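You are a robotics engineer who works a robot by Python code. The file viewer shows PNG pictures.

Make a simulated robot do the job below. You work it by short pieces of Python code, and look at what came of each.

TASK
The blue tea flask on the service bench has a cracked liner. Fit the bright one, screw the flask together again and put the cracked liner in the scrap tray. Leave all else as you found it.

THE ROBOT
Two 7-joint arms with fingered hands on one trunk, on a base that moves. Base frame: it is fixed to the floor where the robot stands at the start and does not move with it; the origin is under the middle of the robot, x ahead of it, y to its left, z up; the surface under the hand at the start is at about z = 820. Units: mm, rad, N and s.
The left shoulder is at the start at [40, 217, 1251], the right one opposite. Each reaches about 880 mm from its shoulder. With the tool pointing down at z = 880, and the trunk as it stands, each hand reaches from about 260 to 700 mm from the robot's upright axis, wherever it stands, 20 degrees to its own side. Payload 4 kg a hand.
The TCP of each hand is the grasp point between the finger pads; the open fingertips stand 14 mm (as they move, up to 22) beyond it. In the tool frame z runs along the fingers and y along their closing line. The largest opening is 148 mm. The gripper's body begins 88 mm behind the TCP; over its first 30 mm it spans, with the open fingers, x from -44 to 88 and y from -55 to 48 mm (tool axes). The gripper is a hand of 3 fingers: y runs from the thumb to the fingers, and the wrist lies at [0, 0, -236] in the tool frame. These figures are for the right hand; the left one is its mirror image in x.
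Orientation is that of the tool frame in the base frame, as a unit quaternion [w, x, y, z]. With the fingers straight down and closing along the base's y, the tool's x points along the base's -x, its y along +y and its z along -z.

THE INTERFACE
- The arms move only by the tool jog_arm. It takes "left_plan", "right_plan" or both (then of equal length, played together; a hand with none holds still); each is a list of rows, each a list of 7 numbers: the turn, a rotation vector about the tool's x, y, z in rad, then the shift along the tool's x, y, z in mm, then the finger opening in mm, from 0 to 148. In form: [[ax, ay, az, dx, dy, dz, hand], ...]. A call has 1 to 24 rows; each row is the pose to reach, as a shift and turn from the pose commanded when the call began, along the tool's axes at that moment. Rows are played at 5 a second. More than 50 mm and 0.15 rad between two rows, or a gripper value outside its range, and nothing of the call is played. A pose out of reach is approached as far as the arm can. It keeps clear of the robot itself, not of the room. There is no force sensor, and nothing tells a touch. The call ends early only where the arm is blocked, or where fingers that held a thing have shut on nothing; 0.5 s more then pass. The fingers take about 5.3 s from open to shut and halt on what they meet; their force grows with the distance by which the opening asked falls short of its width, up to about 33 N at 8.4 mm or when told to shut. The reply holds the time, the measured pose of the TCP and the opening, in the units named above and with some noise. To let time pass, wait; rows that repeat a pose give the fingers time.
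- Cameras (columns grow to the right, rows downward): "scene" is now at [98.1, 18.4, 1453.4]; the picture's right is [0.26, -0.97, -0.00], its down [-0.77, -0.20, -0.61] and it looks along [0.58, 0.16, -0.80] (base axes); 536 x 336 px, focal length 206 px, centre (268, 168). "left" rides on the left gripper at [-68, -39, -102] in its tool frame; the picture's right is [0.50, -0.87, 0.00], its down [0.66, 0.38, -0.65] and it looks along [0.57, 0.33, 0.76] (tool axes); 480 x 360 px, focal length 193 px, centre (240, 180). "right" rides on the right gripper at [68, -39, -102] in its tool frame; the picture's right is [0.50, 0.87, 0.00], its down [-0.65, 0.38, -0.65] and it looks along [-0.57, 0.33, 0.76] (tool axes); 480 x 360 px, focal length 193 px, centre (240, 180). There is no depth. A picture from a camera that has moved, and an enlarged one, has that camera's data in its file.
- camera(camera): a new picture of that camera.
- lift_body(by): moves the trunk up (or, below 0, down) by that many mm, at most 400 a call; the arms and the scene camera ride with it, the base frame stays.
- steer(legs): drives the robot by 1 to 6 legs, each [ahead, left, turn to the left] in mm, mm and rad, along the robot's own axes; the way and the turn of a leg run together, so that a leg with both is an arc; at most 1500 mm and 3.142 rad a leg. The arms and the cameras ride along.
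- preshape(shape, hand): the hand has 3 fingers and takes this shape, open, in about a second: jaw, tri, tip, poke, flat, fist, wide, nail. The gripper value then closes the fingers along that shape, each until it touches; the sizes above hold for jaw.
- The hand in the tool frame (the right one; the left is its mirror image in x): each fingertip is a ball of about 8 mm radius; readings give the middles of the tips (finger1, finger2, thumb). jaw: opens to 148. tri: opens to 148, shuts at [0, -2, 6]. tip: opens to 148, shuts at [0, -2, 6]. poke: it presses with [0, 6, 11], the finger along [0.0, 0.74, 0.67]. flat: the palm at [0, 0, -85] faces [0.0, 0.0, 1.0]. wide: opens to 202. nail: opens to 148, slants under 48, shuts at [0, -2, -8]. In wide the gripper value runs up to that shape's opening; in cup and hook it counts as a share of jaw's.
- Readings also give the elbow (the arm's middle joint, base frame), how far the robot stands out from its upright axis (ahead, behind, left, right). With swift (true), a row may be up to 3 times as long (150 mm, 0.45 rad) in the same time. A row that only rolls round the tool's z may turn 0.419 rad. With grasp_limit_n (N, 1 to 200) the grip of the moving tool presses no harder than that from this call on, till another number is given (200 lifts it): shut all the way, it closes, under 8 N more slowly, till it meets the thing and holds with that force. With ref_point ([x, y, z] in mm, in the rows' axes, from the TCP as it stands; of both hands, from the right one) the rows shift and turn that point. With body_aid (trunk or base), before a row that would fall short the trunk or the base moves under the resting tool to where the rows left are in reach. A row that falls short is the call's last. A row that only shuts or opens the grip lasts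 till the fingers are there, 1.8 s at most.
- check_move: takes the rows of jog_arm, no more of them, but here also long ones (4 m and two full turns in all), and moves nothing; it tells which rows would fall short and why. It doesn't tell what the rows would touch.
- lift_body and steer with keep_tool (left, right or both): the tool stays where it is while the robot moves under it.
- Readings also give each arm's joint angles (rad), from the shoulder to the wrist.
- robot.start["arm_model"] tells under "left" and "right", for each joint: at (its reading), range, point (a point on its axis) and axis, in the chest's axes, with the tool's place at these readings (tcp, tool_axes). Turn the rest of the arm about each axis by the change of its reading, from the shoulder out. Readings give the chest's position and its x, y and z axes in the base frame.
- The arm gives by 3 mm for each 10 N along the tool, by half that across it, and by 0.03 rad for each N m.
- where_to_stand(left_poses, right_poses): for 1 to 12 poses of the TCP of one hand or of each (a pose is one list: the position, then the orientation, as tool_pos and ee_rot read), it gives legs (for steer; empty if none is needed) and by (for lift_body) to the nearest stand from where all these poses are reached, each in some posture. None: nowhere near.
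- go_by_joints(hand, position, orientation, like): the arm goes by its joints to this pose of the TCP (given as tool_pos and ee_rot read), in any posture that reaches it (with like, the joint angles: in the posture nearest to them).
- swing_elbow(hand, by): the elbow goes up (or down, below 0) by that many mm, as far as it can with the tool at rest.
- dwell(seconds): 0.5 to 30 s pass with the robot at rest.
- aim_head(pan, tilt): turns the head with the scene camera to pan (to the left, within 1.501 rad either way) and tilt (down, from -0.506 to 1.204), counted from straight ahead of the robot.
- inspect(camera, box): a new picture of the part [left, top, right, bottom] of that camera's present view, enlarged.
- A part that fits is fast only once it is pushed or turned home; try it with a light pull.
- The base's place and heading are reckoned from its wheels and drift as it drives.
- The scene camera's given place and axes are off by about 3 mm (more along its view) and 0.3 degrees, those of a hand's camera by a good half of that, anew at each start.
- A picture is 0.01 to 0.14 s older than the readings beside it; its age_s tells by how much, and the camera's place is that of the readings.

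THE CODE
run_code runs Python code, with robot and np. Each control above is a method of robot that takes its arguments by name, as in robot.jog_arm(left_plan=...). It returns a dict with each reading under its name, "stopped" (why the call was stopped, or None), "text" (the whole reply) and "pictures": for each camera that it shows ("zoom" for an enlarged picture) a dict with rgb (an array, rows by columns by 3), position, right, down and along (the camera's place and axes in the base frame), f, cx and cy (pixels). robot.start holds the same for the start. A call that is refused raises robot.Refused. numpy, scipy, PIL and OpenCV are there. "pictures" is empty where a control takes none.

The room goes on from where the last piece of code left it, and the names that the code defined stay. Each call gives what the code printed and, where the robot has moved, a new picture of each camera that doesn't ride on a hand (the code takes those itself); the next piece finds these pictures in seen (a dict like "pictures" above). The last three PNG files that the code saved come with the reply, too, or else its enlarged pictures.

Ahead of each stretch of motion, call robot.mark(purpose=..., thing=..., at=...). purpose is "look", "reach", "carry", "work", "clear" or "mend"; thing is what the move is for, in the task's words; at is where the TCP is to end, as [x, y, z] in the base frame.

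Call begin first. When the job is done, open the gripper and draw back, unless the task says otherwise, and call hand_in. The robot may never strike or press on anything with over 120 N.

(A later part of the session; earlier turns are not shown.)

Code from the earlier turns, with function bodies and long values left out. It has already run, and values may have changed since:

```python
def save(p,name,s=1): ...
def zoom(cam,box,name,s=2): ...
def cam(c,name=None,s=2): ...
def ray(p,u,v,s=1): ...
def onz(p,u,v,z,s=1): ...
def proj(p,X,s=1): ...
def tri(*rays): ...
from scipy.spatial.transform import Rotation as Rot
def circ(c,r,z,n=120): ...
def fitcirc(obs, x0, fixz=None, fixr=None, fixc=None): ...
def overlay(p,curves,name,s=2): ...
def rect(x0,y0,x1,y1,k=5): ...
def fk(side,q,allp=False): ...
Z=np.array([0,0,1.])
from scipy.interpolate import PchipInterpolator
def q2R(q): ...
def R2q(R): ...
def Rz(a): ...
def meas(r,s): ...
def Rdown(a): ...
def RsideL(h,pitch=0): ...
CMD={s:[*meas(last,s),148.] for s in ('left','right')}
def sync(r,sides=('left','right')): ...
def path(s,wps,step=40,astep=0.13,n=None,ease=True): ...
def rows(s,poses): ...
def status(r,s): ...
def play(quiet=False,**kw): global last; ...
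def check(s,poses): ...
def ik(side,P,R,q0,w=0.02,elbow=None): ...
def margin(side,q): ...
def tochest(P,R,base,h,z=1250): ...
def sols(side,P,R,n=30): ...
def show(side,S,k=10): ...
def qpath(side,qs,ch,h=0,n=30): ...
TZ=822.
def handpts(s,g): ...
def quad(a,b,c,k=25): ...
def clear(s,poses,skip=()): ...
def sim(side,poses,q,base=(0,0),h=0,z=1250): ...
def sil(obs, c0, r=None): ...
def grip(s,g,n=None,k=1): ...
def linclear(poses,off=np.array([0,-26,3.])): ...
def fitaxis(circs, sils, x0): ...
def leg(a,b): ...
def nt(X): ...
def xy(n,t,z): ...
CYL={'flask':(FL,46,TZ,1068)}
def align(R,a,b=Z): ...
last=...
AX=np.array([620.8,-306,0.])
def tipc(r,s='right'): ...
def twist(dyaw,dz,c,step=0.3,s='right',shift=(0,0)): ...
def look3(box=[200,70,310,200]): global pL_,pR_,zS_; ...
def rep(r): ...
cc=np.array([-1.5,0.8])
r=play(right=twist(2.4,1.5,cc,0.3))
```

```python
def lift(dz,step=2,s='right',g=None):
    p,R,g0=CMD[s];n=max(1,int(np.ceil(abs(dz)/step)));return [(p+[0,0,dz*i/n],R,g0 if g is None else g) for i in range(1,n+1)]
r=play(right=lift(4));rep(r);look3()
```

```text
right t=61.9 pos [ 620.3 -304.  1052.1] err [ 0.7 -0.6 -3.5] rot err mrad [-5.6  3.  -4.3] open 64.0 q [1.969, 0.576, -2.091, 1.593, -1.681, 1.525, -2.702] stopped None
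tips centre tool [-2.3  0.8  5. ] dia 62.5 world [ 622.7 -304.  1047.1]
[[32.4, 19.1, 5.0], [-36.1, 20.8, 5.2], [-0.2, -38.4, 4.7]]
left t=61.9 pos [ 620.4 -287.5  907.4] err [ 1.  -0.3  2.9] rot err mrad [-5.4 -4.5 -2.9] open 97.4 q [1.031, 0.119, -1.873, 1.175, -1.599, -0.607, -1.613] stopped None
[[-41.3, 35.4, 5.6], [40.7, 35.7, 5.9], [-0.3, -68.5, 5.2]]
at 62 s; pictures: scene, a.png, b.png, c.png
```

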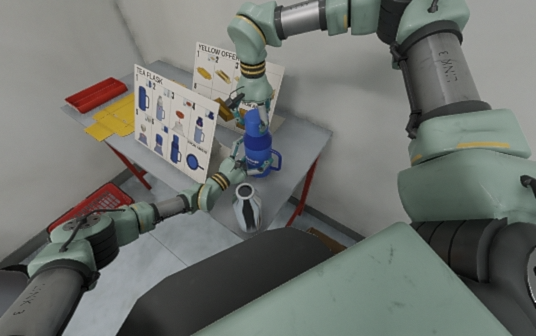

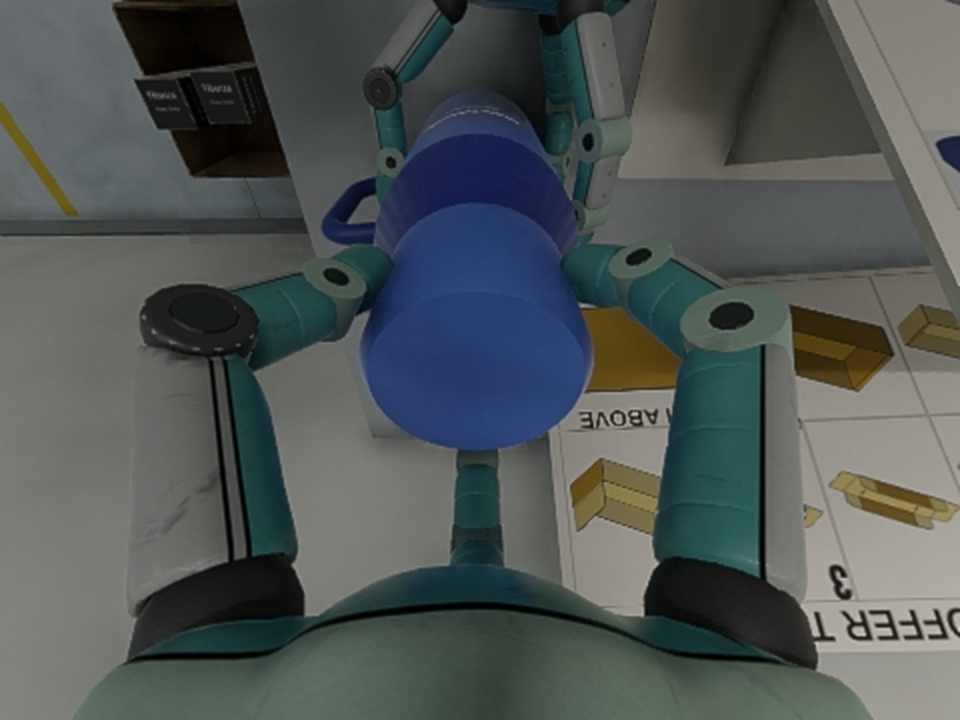

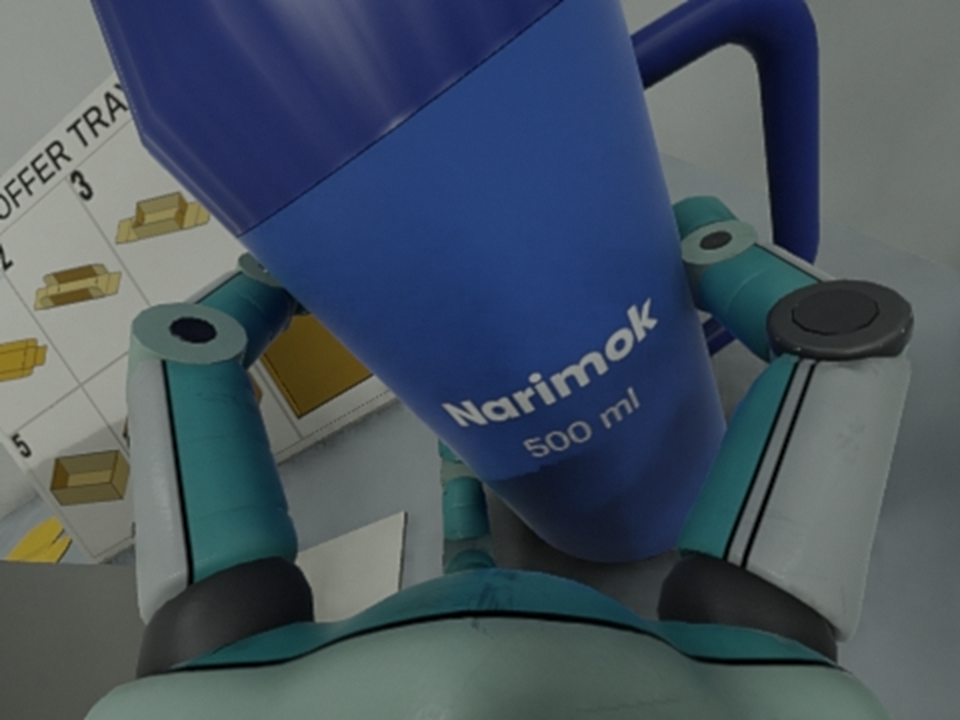

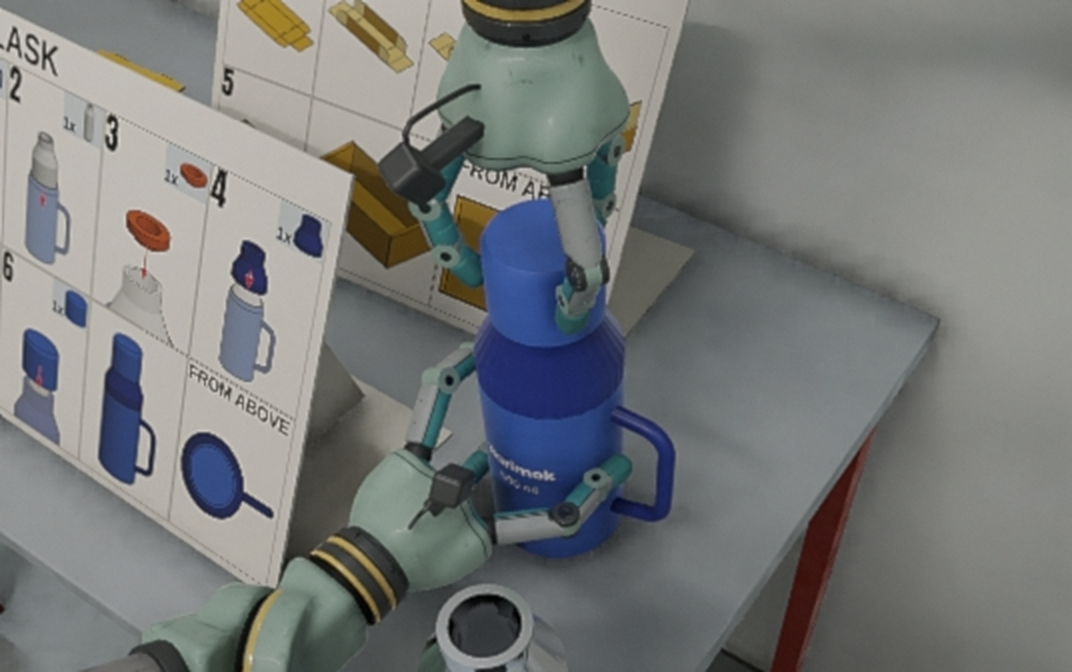

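```python
def regrip(dyaw,gopen,c,force,dz=0,axis=None):
    r=play(right=[(CMD['right'][0],CMD['right'][1],gopen)],quiet=True)
    if r['right_opening']<gopen-8: r=play(right=[(CMD['right'][0],CMD['right'][1],gopen)],quiet=True)
    print('opened',r['right_opening'])
    p,R,g=CMD['right'];C=p+R@np.array([c[0],c[1],0]) if axis is None else np.array([axis[0],axis[1],p[2]])
    n=int(np.ceil(abs(dyaw)/0.4))
    pp=[(C+[0,0,dz],Rz(np.sign(dyaw)*0.1)@R,g)]+[(C+[0,0,dz],Rz(np.sign(dyaw)*0.1+(dyaw-np.sign(dyaw)*0.1)*i/n)@R,g) for i in range(1,n+1)]
    play(right=pp,quiet=True)
    return grip('right',0,force)
def rows(s,poses):
    p0,R0,_=CMD[s];out=[];prev=np.zeros(3)
    for p,R,g in poses:
        v=Rot.from_matrix(R0.T@R).as_rotvec();a=np.linalg.norm(v)
        if a>1e-6:
            v2=v*(1-2*np.pi/a)
            if np.linalg.norm(v2-prev)<np.linalg.norm(v-prev): v=v2
        prev=v;out.append([*map(float,v),*map(float,R0.T@(p-p0)),float(g)])
    return out
r=play(right=lift(-6,3));status(r,'left')
r=regrip(-5.45,86,cc,25);cc=rep(r)[:2]
r=play(right=twist(2.4,4,cc,0.3));rep(r);look3()
```

```text
right t=63.0 pos [ 619.6 -303.5 1049.3] err [-0.  -0.1 -0.3] rot err mrad [-2.   0.3 -2.4] open 64.0 q [1.962, 0.574, -2.093, 1.595, -1.684, 1.52, -2.697] stopped None
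left t=63.0 pos [ 619.3 -288.   905. ] err [-0.1 -0.8  0.5] rot err mrad [-1.4 -0.1 -1.4] open 96.9 q [1.03, 0.117, -1.874, 1.171, -1.6, -0.609, -1.616] stopped None
opened 85.6
right t=69.7 pos [ 620.8 -304.2 1049.1] err [-0.5 -1.1 -0.5] rot err mrad [0.9 4.4 1.1] open 65.2 q [1.799, 0.635, -1.82, 1.599, -1.929, 1.745, 2.7] stopped None
[[35.1, 20.0, 5.9], [-32.8, 19.9, 5.5], [-0.1, -41.4, 4.0]]
tips centre tool [ 1.2 -1.3  5.1] dia 64.2 world [ 620.4 -305.9 1044. ]
[[35.1, 20.0, 5.9], [-32.8, 19.9, 5.5], [-0.1, -41.4, 4.0]]
left t=69.7 pos [ 619.3 -288.2  904.9] err [-0.1 -1.   0.4] rot err mrad [ 3.  -2.7 -2.8] open 99.0 q [1.03, 0.117, -1.878, 1.168, -1.606, -0.613, -1.611] stopped None
[[-42.9, 33.9, 6.5], [43.2, 34.5, 5.7], [-0.3, -68.5, 5.2]]
right t=72.0 pos [ 619.9 -306.5 1051.8] err [ 0.5 -0.6 -1.8] rot err mrad [-6.   0.7  1.1] open 64.9 q [1.901, 0.607, -1.972, 1.606, -1.791, 1.627, 0.337] stopped None
tips centre tool [ 0.4 -1.4  5. ] dia 63.9 world [ 620.6 -305.2 1046.8]
[[34.0, 20.2, 5.9], [-34.4, 18.2, 5.0], [-0.1, -41.4, 4.0]]
left t=72.0 pos [ 619.3 -288.2  904.9] err [-0.1 -1.   0.4] rot err mrad [ 4.4 -2.6 -1.4] open 98.7 q [1.03, 0.117, -1.876, 1.168, -1.606, -0.613, -1.609] stopped None
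[[-42.9, 33.9, 6.5], [43.0, 32.4, 5.6], [-0.3, -68.5, 5.2]]
at 72 s; pictures: scene, a.png, b.png, c.png
```

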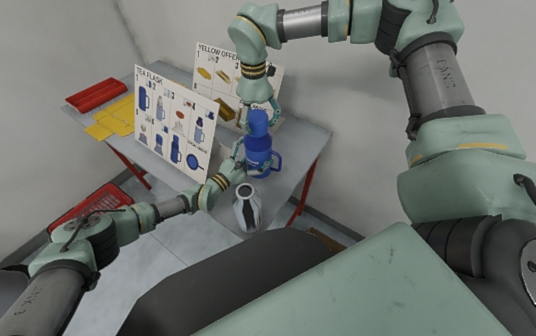

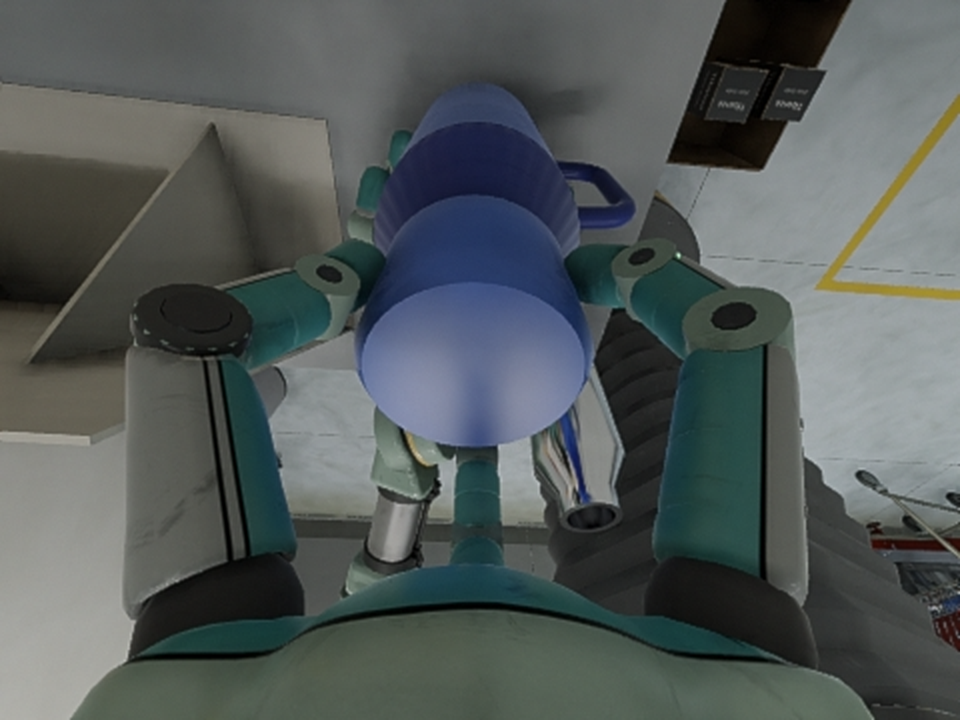

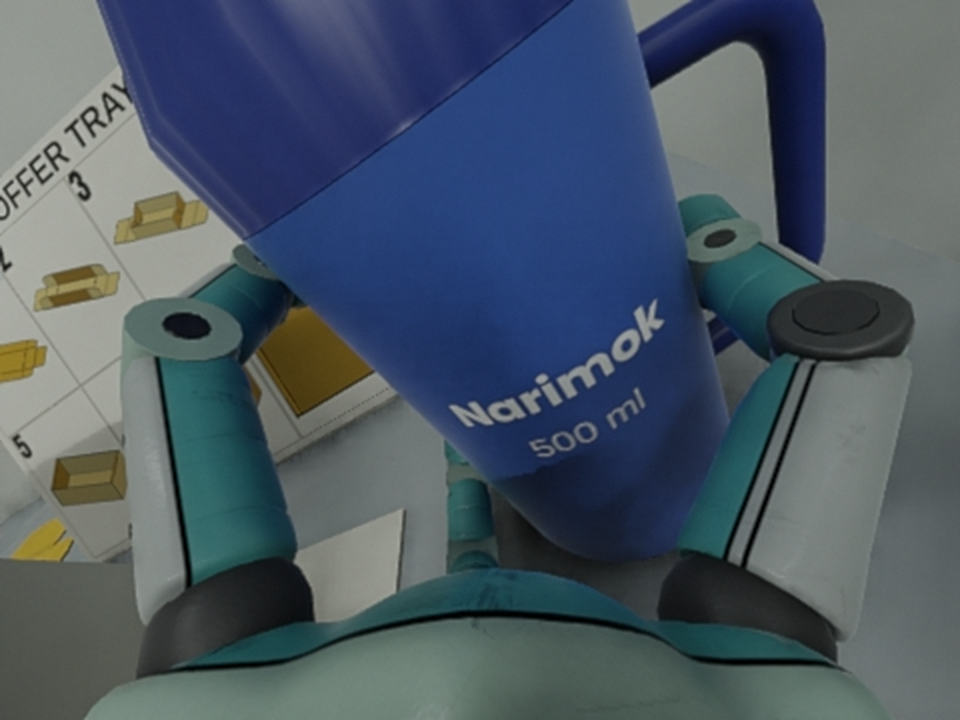

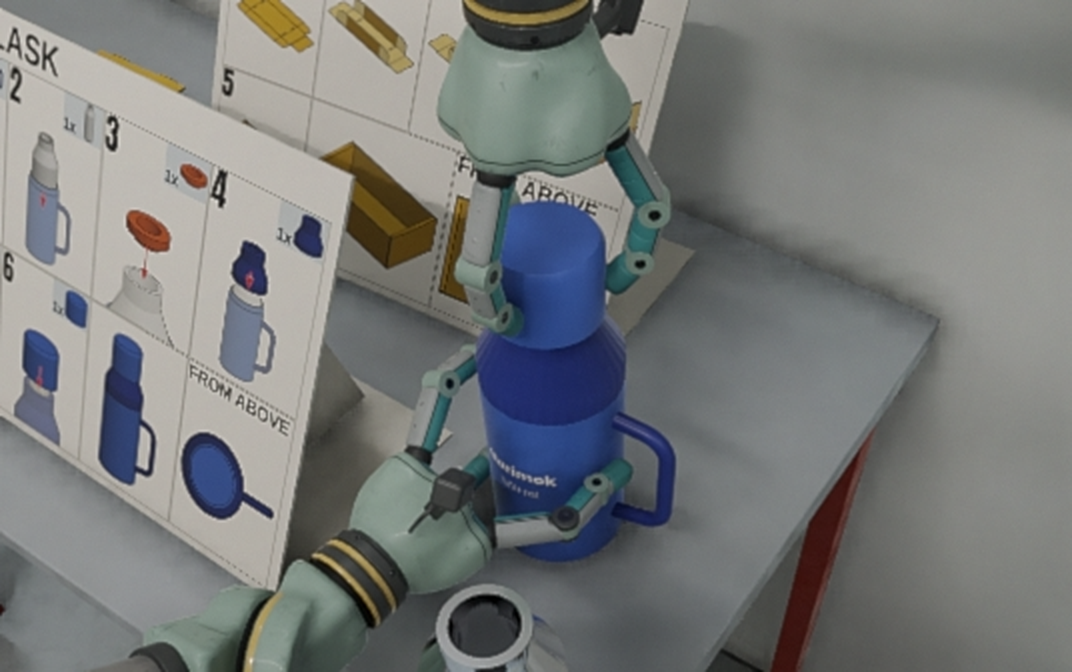

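```python
r=play(right=twist(1.5,2,cc,0.3));rep(r)
if meas(r,'right')[0][2]-CMD['right'][0][2]<-1.0:
    r=play(right=twist(1.5,1.5,cc,0.3));rep(r)
look3()
```

```text
right t=73.6 pos [ 622.1 -306.7 1055.3] err [ 0.3 -0.3 -0.3] rot err mrad [-4.   2.1 -1.4] open 64.8 q [1.943, 0.599, -2.037, 1.604, -1.731, 1.574, -1.159] stopped None
tips centre tool [ 0.4 -1.4  5. ] dia 63.9 world [ 620.8 -305.9 1050.3]
[[34.0, 20.2, 5.9], [-34.4, 18.2, 5.0], [-0.1, -41.4, 4.0]]
left t=73.6 pos [ 619.3 -288.3  904.9] err [-0.1 -1.1  0.4] rot err mrad [ 3.  -2.7 -2.8] open 98.7 q [1.03, 0.115, -1.876, 1.168, -1.606, -0.614, -1.611] stopped None
[[-42.9, 33.9, 6.5], [43.0, 32.4, 5.6], [-0.3, -68.5, 5.2]]
at 74 s; pictures: scene, a.png, b.png, c.png
```

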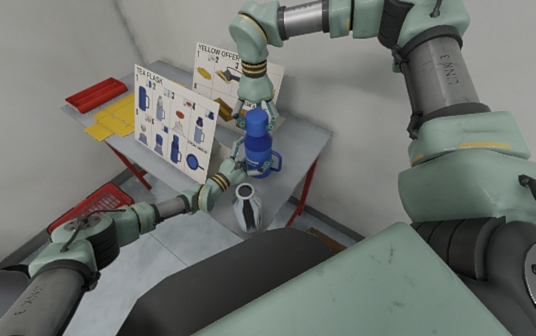

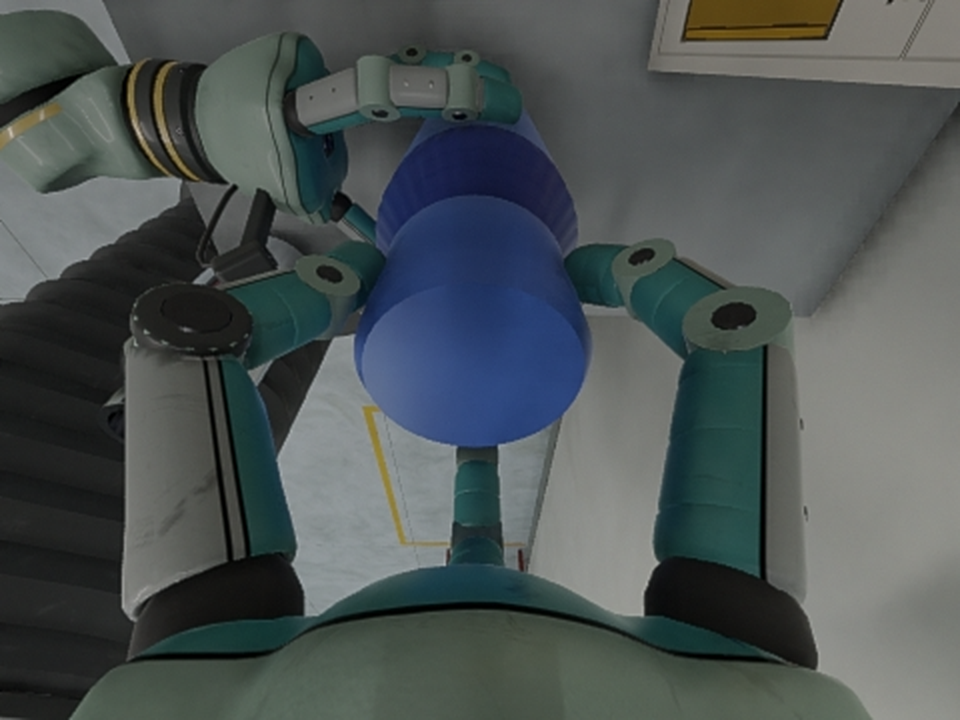

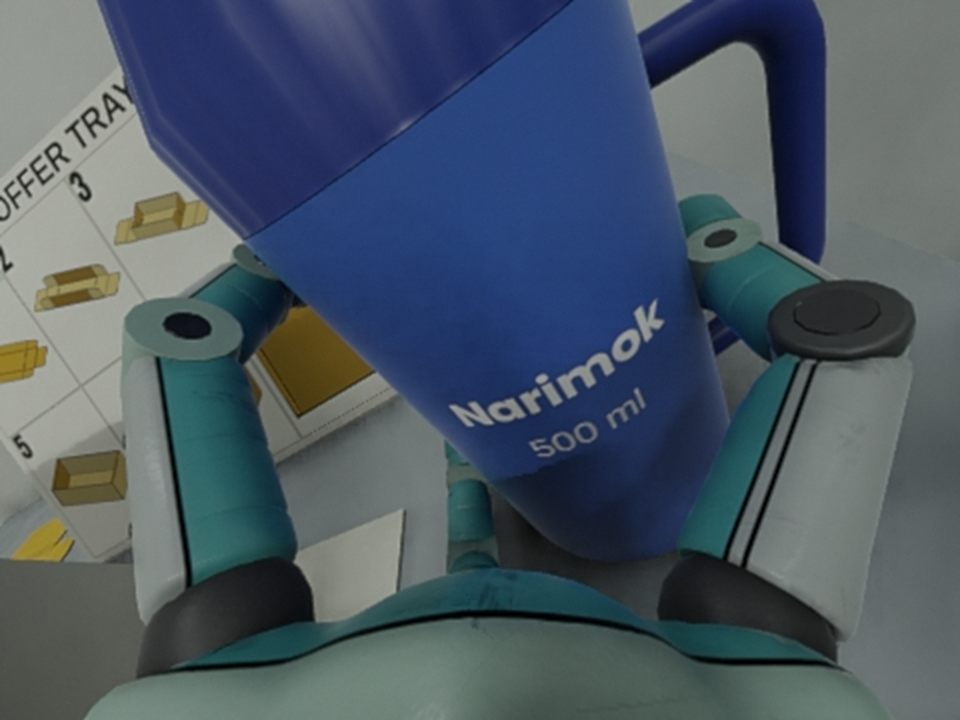

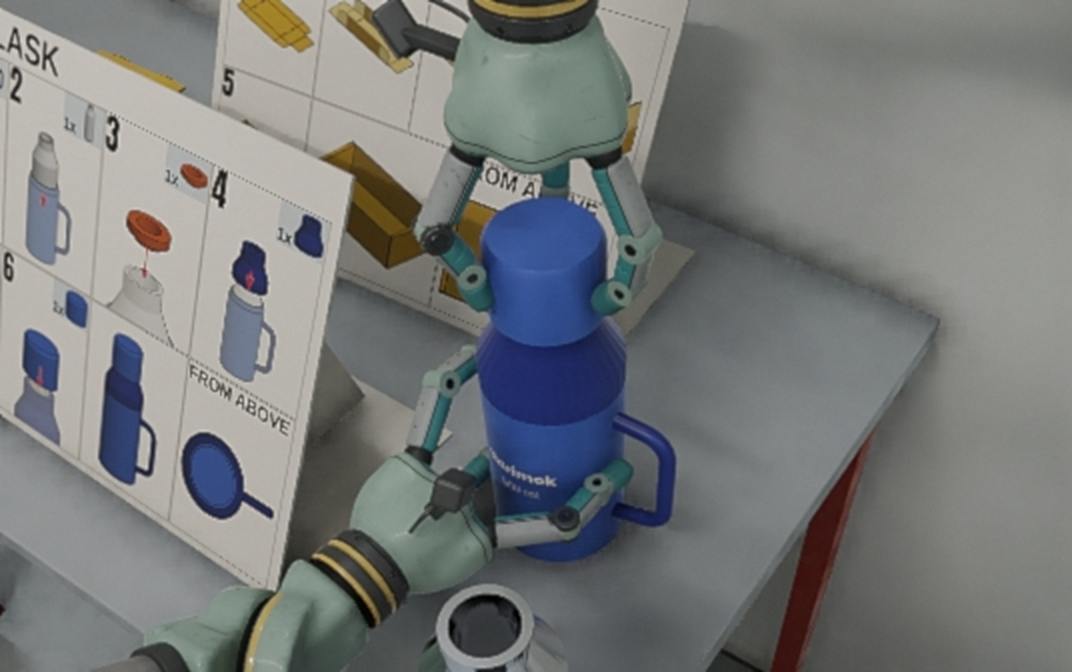

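```python
def yawof(R): return np.arctan2(-R[1,0],-R[0,0])
def ypath(wps,y0,step=35,astep=0.135,n=None,s='right'):
    # waypoints (pos,yaw,grip) with unwrapped yaw
    W=[(CMD[s][0],y0,CMD[s][2])]
    for w in wps: W.append((np.array(w[0],float),w[1],w[2] if len(w)>2 and w[2] is not None else W[-1][2]))
    L=[0]
    for a,b in zip(W,W[1:]): L.append(L[-1]+max(np.linalg.norm(a[0]-b[0])/step,abs(a[1]-b[1])/astep,0.7))
    P=PchipInterpolator(L,np.array([w[0] for w in W]));N=n or int(np.ceil(L[-1]))
    while True:
        v=np.ones(N)
        if N>=5: v[0]=v[-1]=0.5;v[1]=v[-2]=0.85
        u=np.minimum(np.cumsum(v)/v.sum()*L[-1],L[-1]);Y=np.interp(u,L,[w[1] for w in W]);G=np.interp(u,L,[w[2] for w in W]);PP=P(u)
        if np.abs(np.diff(np.r_[y0,Y])).max()<0.148 and np.linalg.norm(np.diff(np.vstack([W[0][0],PP]),axis=0),axis=1).max()<min(49,step*1.35): break
        N+=1
    return [(p,Rdown(y),float(g)) for p,y,g in zip(PP,Y,G)]
def errz(r): return meas(r,'right')[0][2]-CMD['right'][0][2]
def curyaw():
    y=yawof(CMD['right'][1]);est=3.2-last['right_joint angles'][6]
    return y+2*np.pi*np.round((est-y)/(2*np.pi))
Pcup=xy(650,-522,0)
robot.mark(purpose='carry',thing='flask cup',at=(Pcup+[0,0,851]).tolist())
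r=play(right=lift(6,3))
if errz(r)>-1.2:
    y=curyaw();p=CMD['right'][0];print(y)
    pp=ypath([(p+[0,0,48],y-0.4),(xy(560,-452,1122),y-0.9),(Pcup+[0,0,1050],y-1.8),(Pcup+[0,0,862],1.5)],y,step=30)
    check('right',pp);CYL['flask']=(AX,46,TZ,1000);clear('right',[(p,R,66) for p,R,g in pp])
    r=play(right=pp);rep(r)
look3([220,90,340,200])
```

```text
right t=74.4 pos [ 622.  -305.9 1060.9] err [ 0.2  0.5 -0.7] rot err mrad [-4.   2.1 -1.4] open 64.8 q [1.953, 0.599, -2.035, 1.6, -1.726, 1.587, -1.168] stopped None
4.399999999999999
22 rows: every row is in reach
right fingertips at the last pose, as now bent (base frame): [[739.0, -413.0, 857.0], [745.0, -345.0, 857.0], [803.0, -383.0, 857.0]]
clear {'card1': 73, 'card2': 108, 'table': 22, 'flask': 55, 'liner': 160}
right t=80.1 pos [ 761.4 -380.2  862.7] err [-0.3  0.   0.7] rot err mrad [-1.5 -1.4  1.5] open 64.9 q [1.522, 0.89, -1.991, 1.504, -1.943, 1.307, 1.564] stopped None
tips centre tool [ 0.7 -1.6  4.9] dia 63.7 world [ 762.9 -381.   857.8]
[[34.0, 20.2, 5.9], [-32.3, 20.8, 4.9], [-0.1, -41.4, 4.0]]
left t=80.1 pos [ 619.3 -288.3  905. ] err [-0.1 -1.1  0.5] rot err mrad [ 3.  -2.7 -2.8] open 98.7 q [1.031, 0.119, -1.874, 1.173, -1.602, -0.611, -1.614] stopped None
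[[-43.6, 32.9, 6.0], [43.0, 32.4, 5.6], [-0.3, -68.5, 5.2]]
at 80 s; pictures: scene, a.png, b.png, c.png
```

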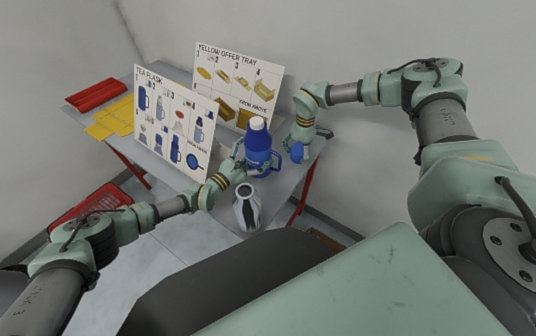

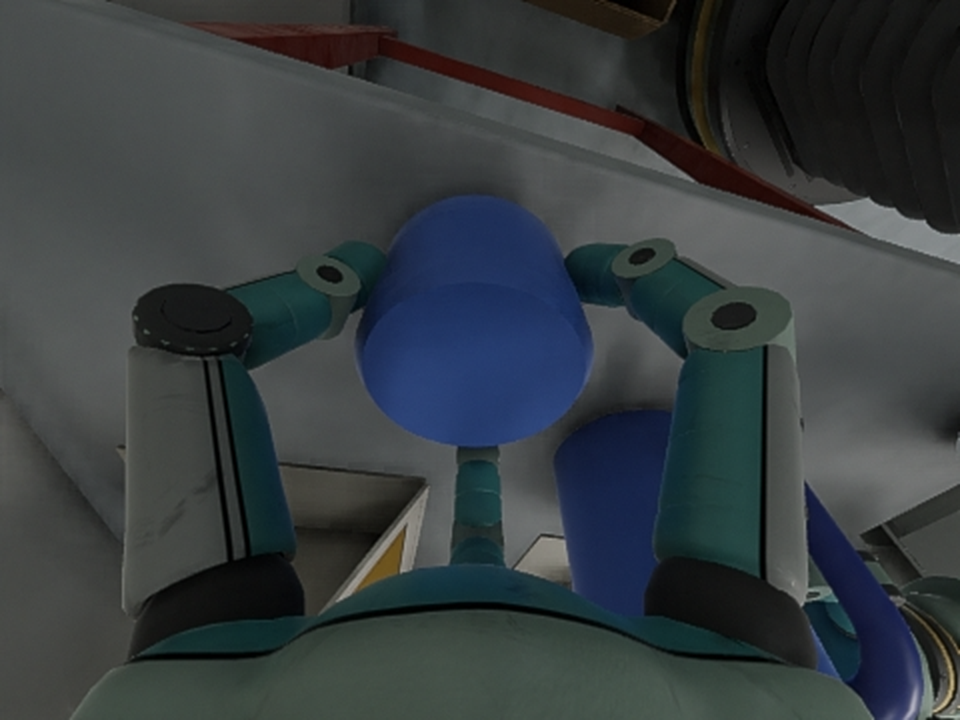

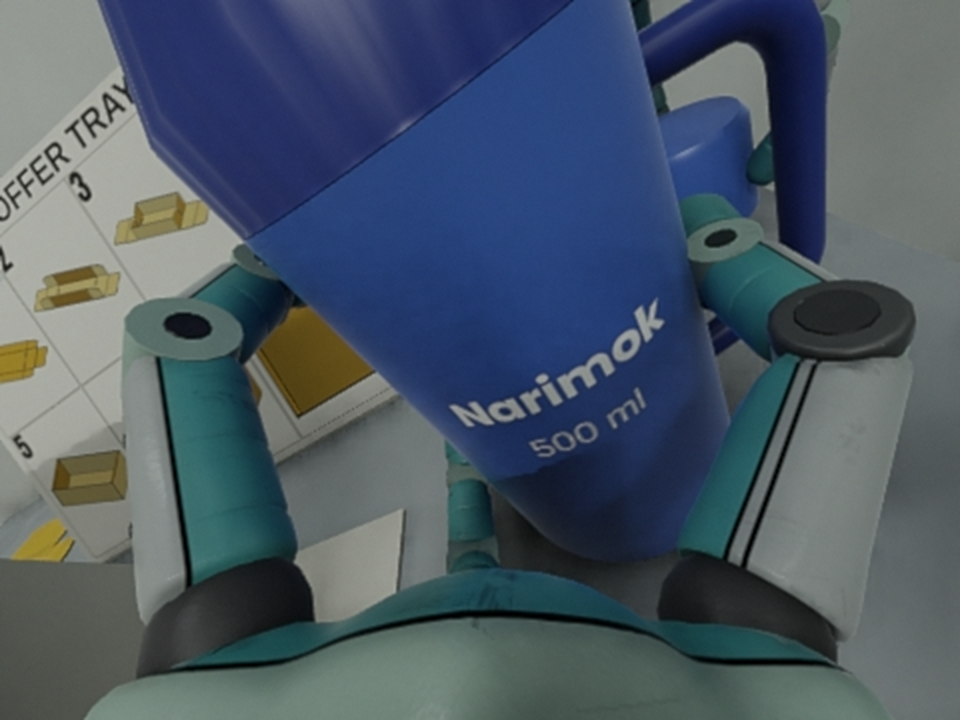

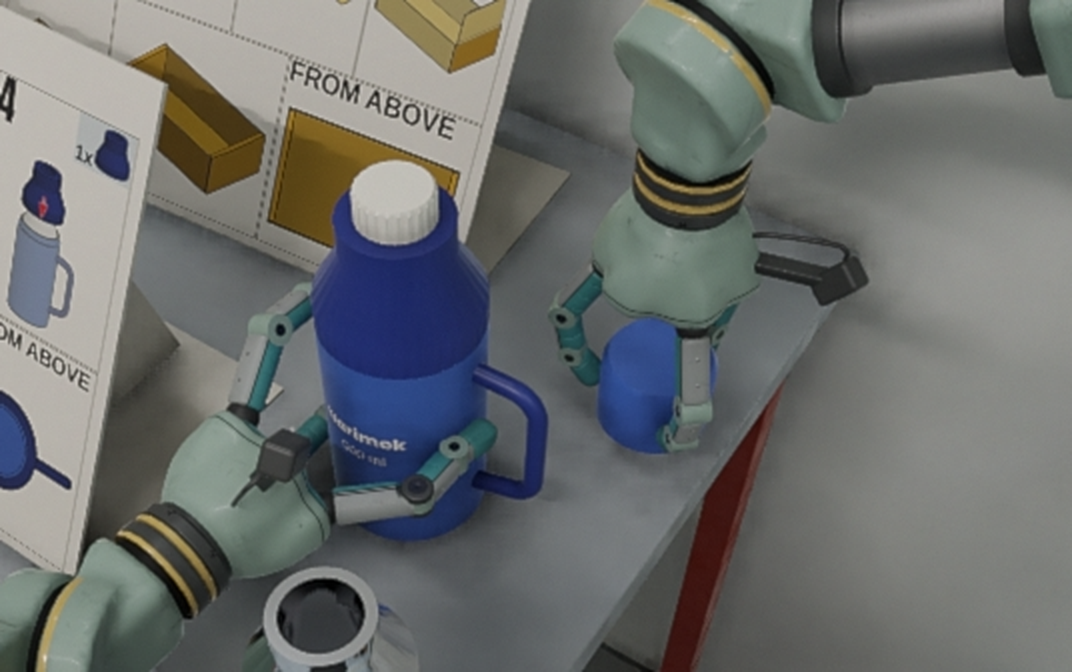

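```python
def release(g):
    r=play(right=[(CMD['right'][0],CMD['right'][1],g)],quiet=True)
    if r['right_opening']<g-6: r=play(right=[(CMD['right'][0],CMD['right'][1],g)],quiet=True)
    print('opened',r['right_opening'],r['right_fingertips']);return r
p,R,g=CMD['right']
r=play(right=[(Pcup+[0,0,z],R,0) for z in (856,852,849)]);tipc(r)
if errz(r)<1.0: r=play(right=lift(-2));tipc(r)
zcup_tab=meas(r,'right')[0][2];cupC=meas(r,'right')[0]+R@np.array([0.5,-1.5,0])
robot.mark(purpose='clear',thing='flask cup',at=(Pcup+[0,0,930]).tolist())
release(84)
robot.mark(purpose='reach',thing='flask stopper',at=(AX+[0,0,1050]).tolist())
pp=ypath([(Pcup+[0,0,905],1.45,84),(Pcup+[0,0,1050],1.05,72),(xy(585,-468,1105),0.75,64),(AX+[0,0,1085],0.45,62)],1.5,step=33)
r=play(right=pp);rep(r);look3();zR_=zoom('right',[180,90,300,200],'b.png')
```

```text
right t=81.0 pos [ 761.8 -379.2  850.1] err [0.1 1.  1.1] rot err mrad [-1.5 -1.4  1.5] open 64.9 q [1.492, 0.881, -1.988, 1.487, -1.946, 1.283, 1.571] stopped None
tips centre tool [ 0.7 -1.6  4.9] dia 63.7 world [ 763.3 -380.   845.2]
opened 83.4 [[43.1, 24.9, 6.6], [-43.2, 25.6, 6.3], [0.4, -50.2, 6.1]]
right t=85.4 pos [ 622.  -305.4 1086.6] err [1.2 0.6 1.6] rot err mrad [3.5 2.8 4. ] open 63.1 q [1.88, 0.632, -1.826, 1.587, -1.89, 1.805, 2.709] stopped None
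tips centre tool [-0.1 -0.1  6.1] dia 62.0 world [ 622.1 -305.4 1080.5]
[[33.6, 19.6, 5.7], [-34.3, 18.6, 6.1], [-0.3, -39.1, 6.4]]
left t=85.4 pos [ 619.2 -288.3  905. ] err [-0.2 -1.1  0.5] rot err mrad [ 1.5 -1.3 -1.5] open 98.8 q [1.03, 0.119, -1.874, 1.171, -1.602, -0.611, -1.614] stopped None
[[-43.6, 32.9, 6.0], [43.0, 32.4, 5.6], [-0.2, -70.3, 4.7]]
at 85 s; pictures: scene, a.png, c.png, b.png
```

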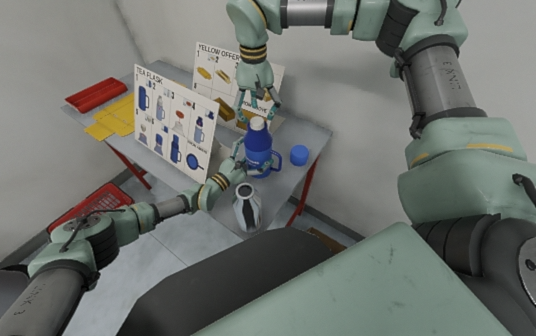

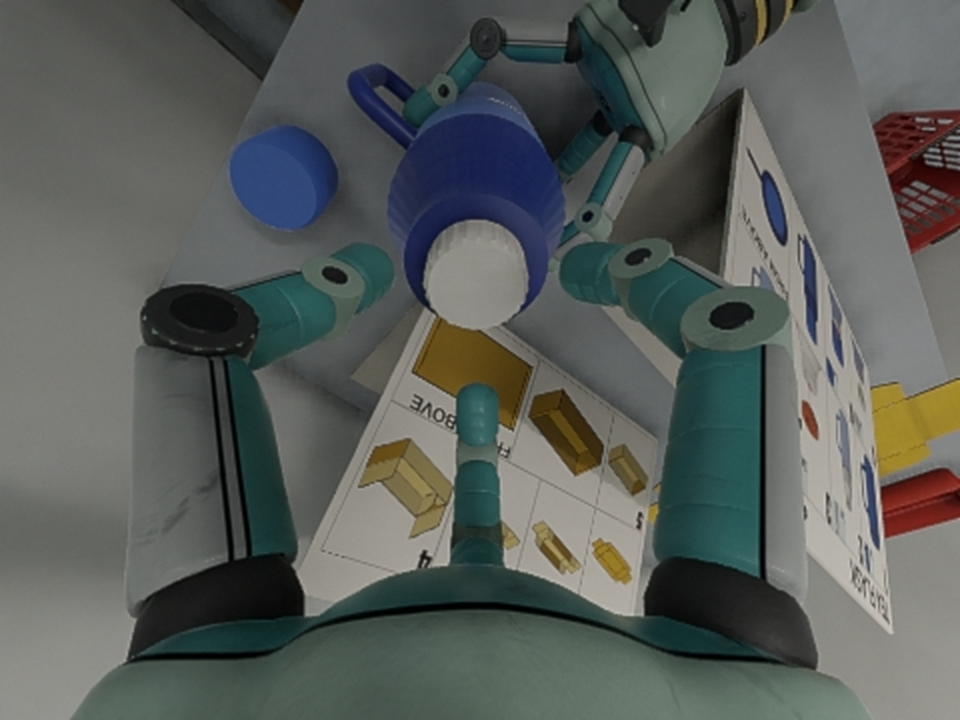

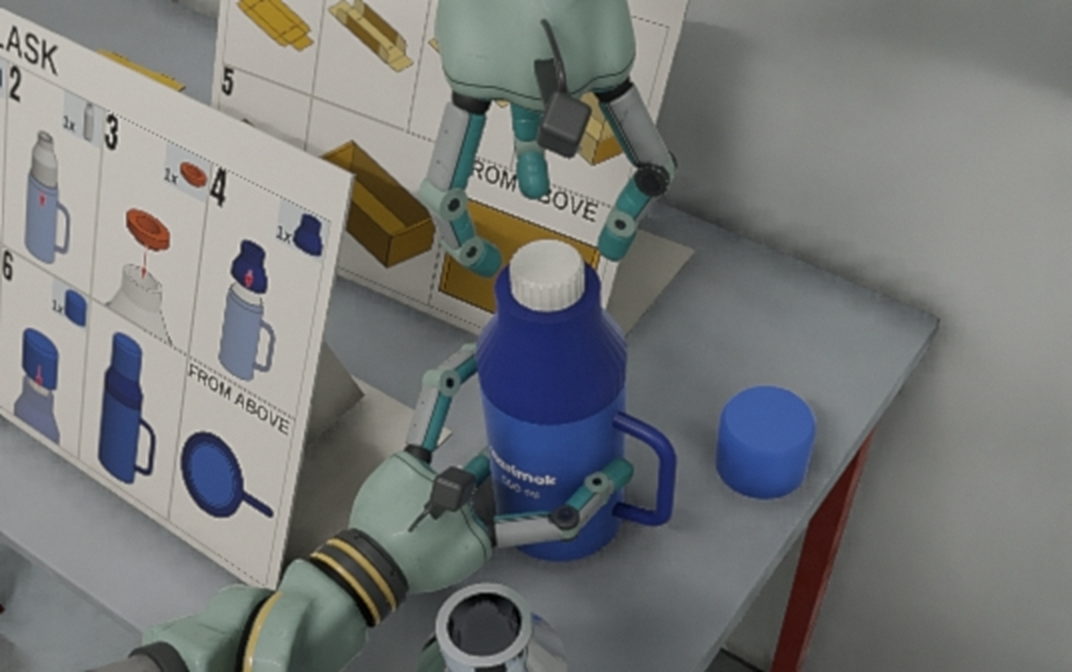

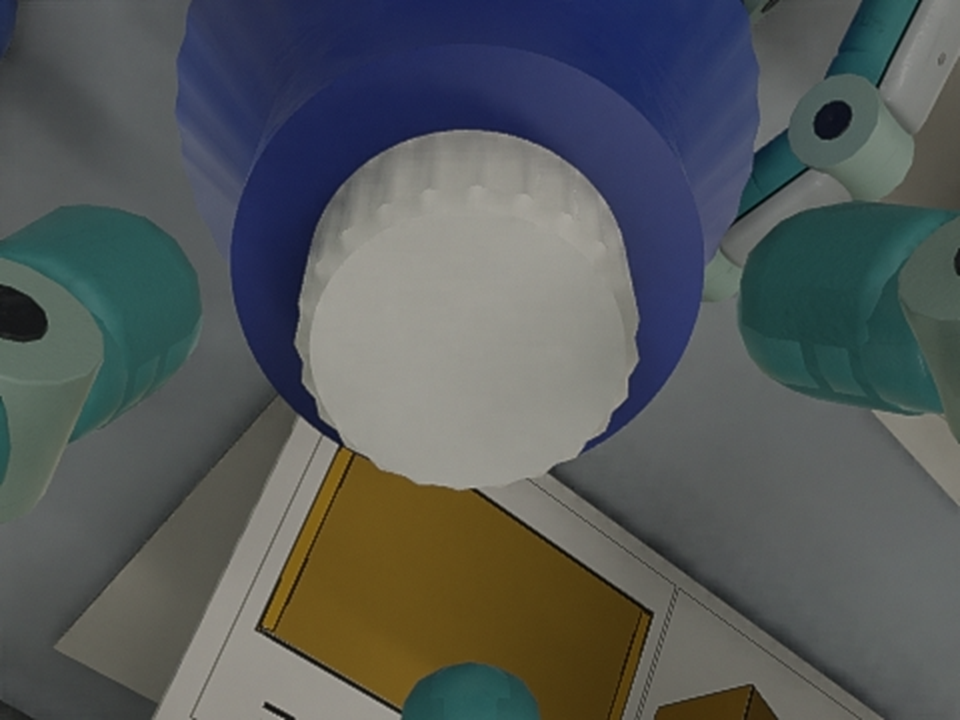

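```python
def cal(p):
    q=dict(p);q['position']=np.array(p['position'])+1.6*np.array(p['right']);return q
zc=cal(zR_)
o=(zc,2,[(230,260),(255,165),(330,85),(470,44),(600,80),(678,160),(704,265),(680,360),(610,435),(330,440),(255,360)])
for z in (1033,1036,1039): print(fitcirc([o],[621,-306,z,30],fixz=z))
print(fitcirc([o],[621,-306,1036,30],fixc=[620.8,-305.6]))
o=(zc,2,[(310,345),(330,275),(390,222),(470,207),(550,224),(605,275),(626,345),(600,425),(460,489),(335,425)])
print(fitcirc([o],[621,-306,1054,19],fixc=[620.8,-305.6]))
o=(zc,2,[(335,197),(390,148),(470,129),(550,150),(603,200)])
print(fitcirc([o],[621,-306,1037,21],fixc=[620.8,-305.6]))
print(tri(ray(zS_,548,263,2),(AX+[1,-3.5,0],Z)))
```

```text
(array([ 621.9, -304.2, 1033. ,   31.6]), 0.12)
(array([ 621. , -305.5, 1036. ,   31. ]), 0.12)
(array([ 620.1, -306.8, 1039. ,   30.4]), 0.12)
(array([ 620.8, -305.6, 1036.4,   31. ]), 0.15)
(array([ 620.8, -305.6, 1054.3,   19.2]), 0.17)
(array([ 620.8, -305.6, 1035.2,   20.6]), 0.02)
(array([ 623.2, -310.7, 1054.1]), [1.8, 1.8])
at 85 s; pictures: none, as the robot has not moved
```

```python
AX=np.array([620.8,-305.6,0.])
r=play(right=ypath([(AX+[0,0,1051.5],0.45,56)],0.45,step=12));tipc(r)
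r=grip('right',0,25);cc=rep(r)[:2];zst0=meas(r,'right')[0][2]
robot.mark(purpose='work',thing='flask stopper',at=(AX+[0,0,1058]).tolist())
r=play(right=twist(0.8,0.8,cc,0.16));rep(r);look3()
```

```text
right t=86.8 pos [ 621.1 -305.2 1053.1] err [0.3 0.4 1.6] rot err mrad [3.  4.8 4. ] open 55.9 q [1.815, 0.639, -1.826, 1.604, -1.918, 1.747, 2.747] stopped None
tips centre tool [-0.2  0.2  5.9] dia 55.6 world [ 621.2 -304.9 1047.2]
right t=88.3 pos [ 620.9 -305.4 1053.3] err [0.1 0.2 1.8] rot err mrad [1.5 2.4 7.9] open 42.2 q [1.815, 0.639, -1.827, 1.606, -1.92, 1.747, 2.745] stopped None
[[26.1, 16.6, 5.8], [-26.8, 15.0, 6.1], [-0.8, -28.2, 6.5]]
tips centre tool [0.1 1.8 6.1] dia 43.9 world [ 620.  -303.9 1047.2]
[[26.1, 16.6, 5.8], [-26.8, 15.0, 6.1], [-0.8, -28.2, 6.5]]
left t=88.3 pos [ 619.4 -288.4  905. ] err [-0.  -1.2  0.5] rot err mrad [  1.5  -1.3 -10. ] open 99.0 q [1.035, 0.117, -1.88, 1.169, -1.609, -0.613, -1.602] stopped None
[[-43.6, 32.9, 6.0], [43.0, 32.4, 5.6], [-0.2, -70.3, 4.7]]
right t=90.0 pos [ 621.3 -304.4 1054.2] err [-0.4  0.1  1.9] rot err mrad [-1.9  6.  -3. ] open 42.0 q [1.848, 0.627, -1.881, 1.593, -1.864, 1.703, 1.958] stopped None
tips centre tool [-1.1  1.   6.5] dia 43.0 world [ 620.7 -303.1 1047.7]
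[[23.5, 17.3, 6.2], [-27.8, 13.4, 7.1], [-0.3, -28.5, 6.1]]
left t=90.0 pos [ 619.6 -287.6  905.2] err [ 0.2 -0.4  0.7] rot err mrad [-2.8 -0.1  0. ] open 98.9 q [1.03, 0.117, -1.873, 1.169, -1.599, -0.606, -1.614] stopped None
[[-43.6, 32.9, 6.0], [43.0, 32.4, 5.6], [-0.2, -70.3, 4.7]]
at 90 s; pictures: scene, a.png, b.png, c.png
```

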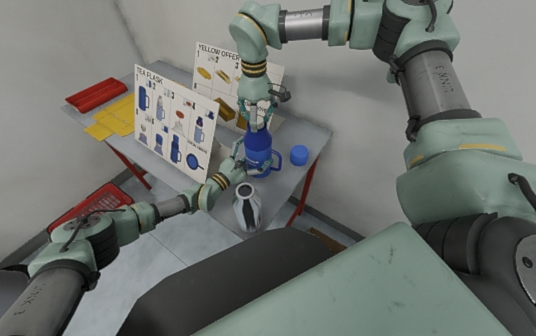

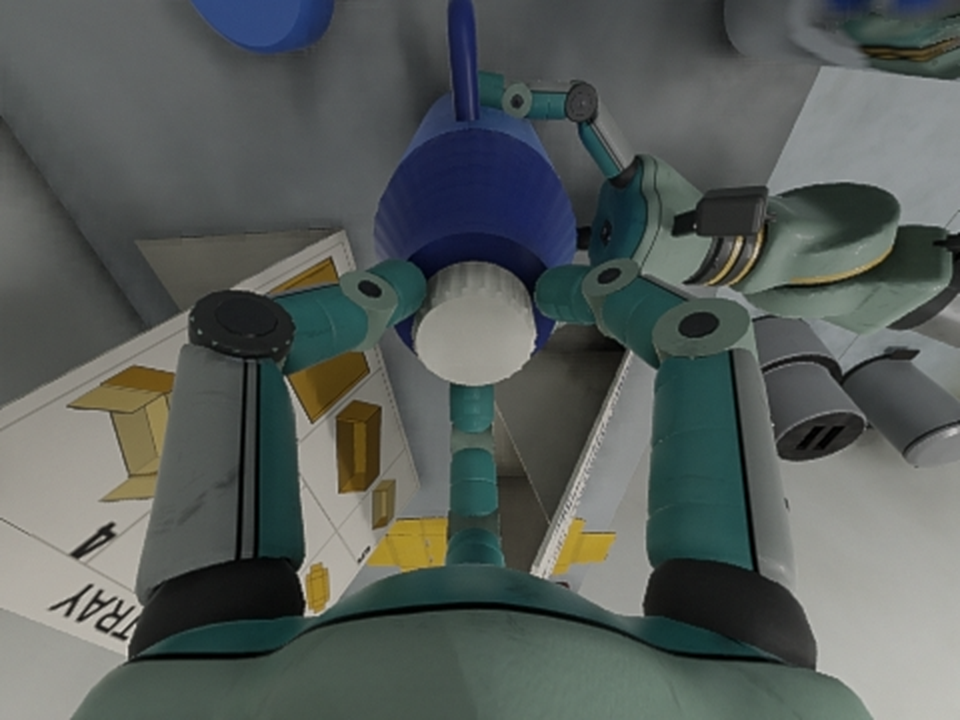

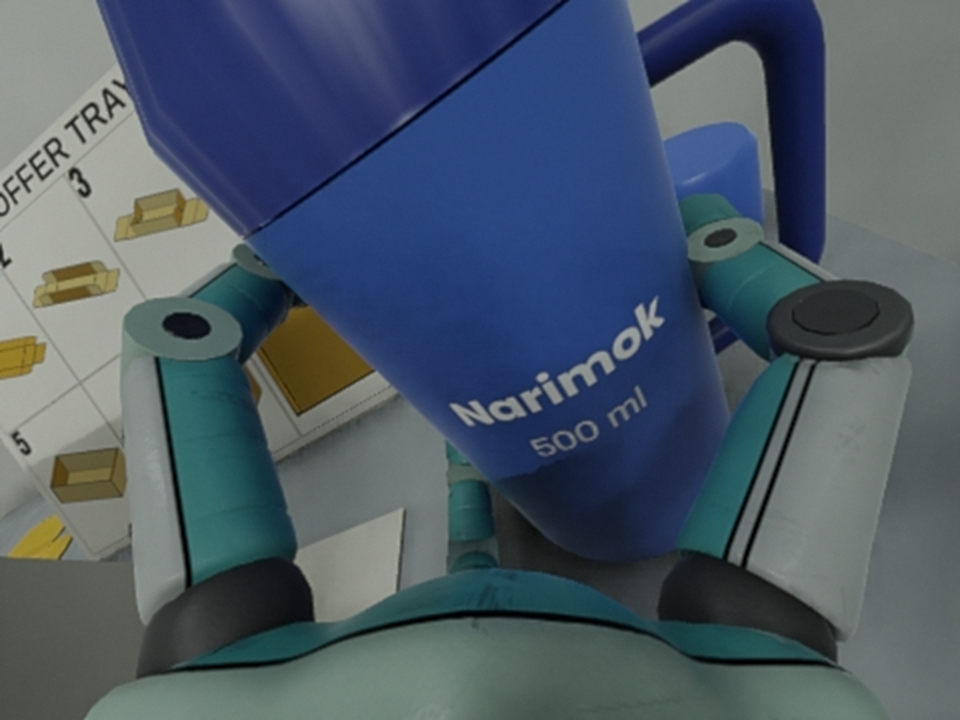

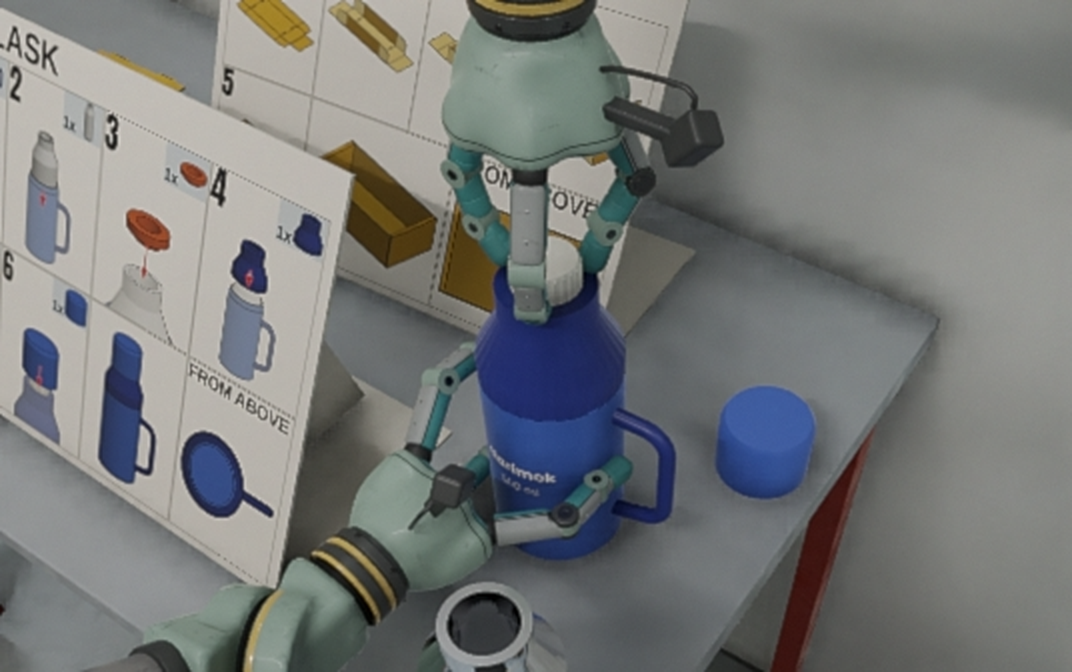

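```python
z1=zoom('right',[175,105,305,205],'a.png');z2=zoom('scene',[238,105,278,140],'b.png');z3=zoom('left',[90,40,210,140],'c.png')
```

```text
at 90 s; pictures: a.png, b.png, c.png
```

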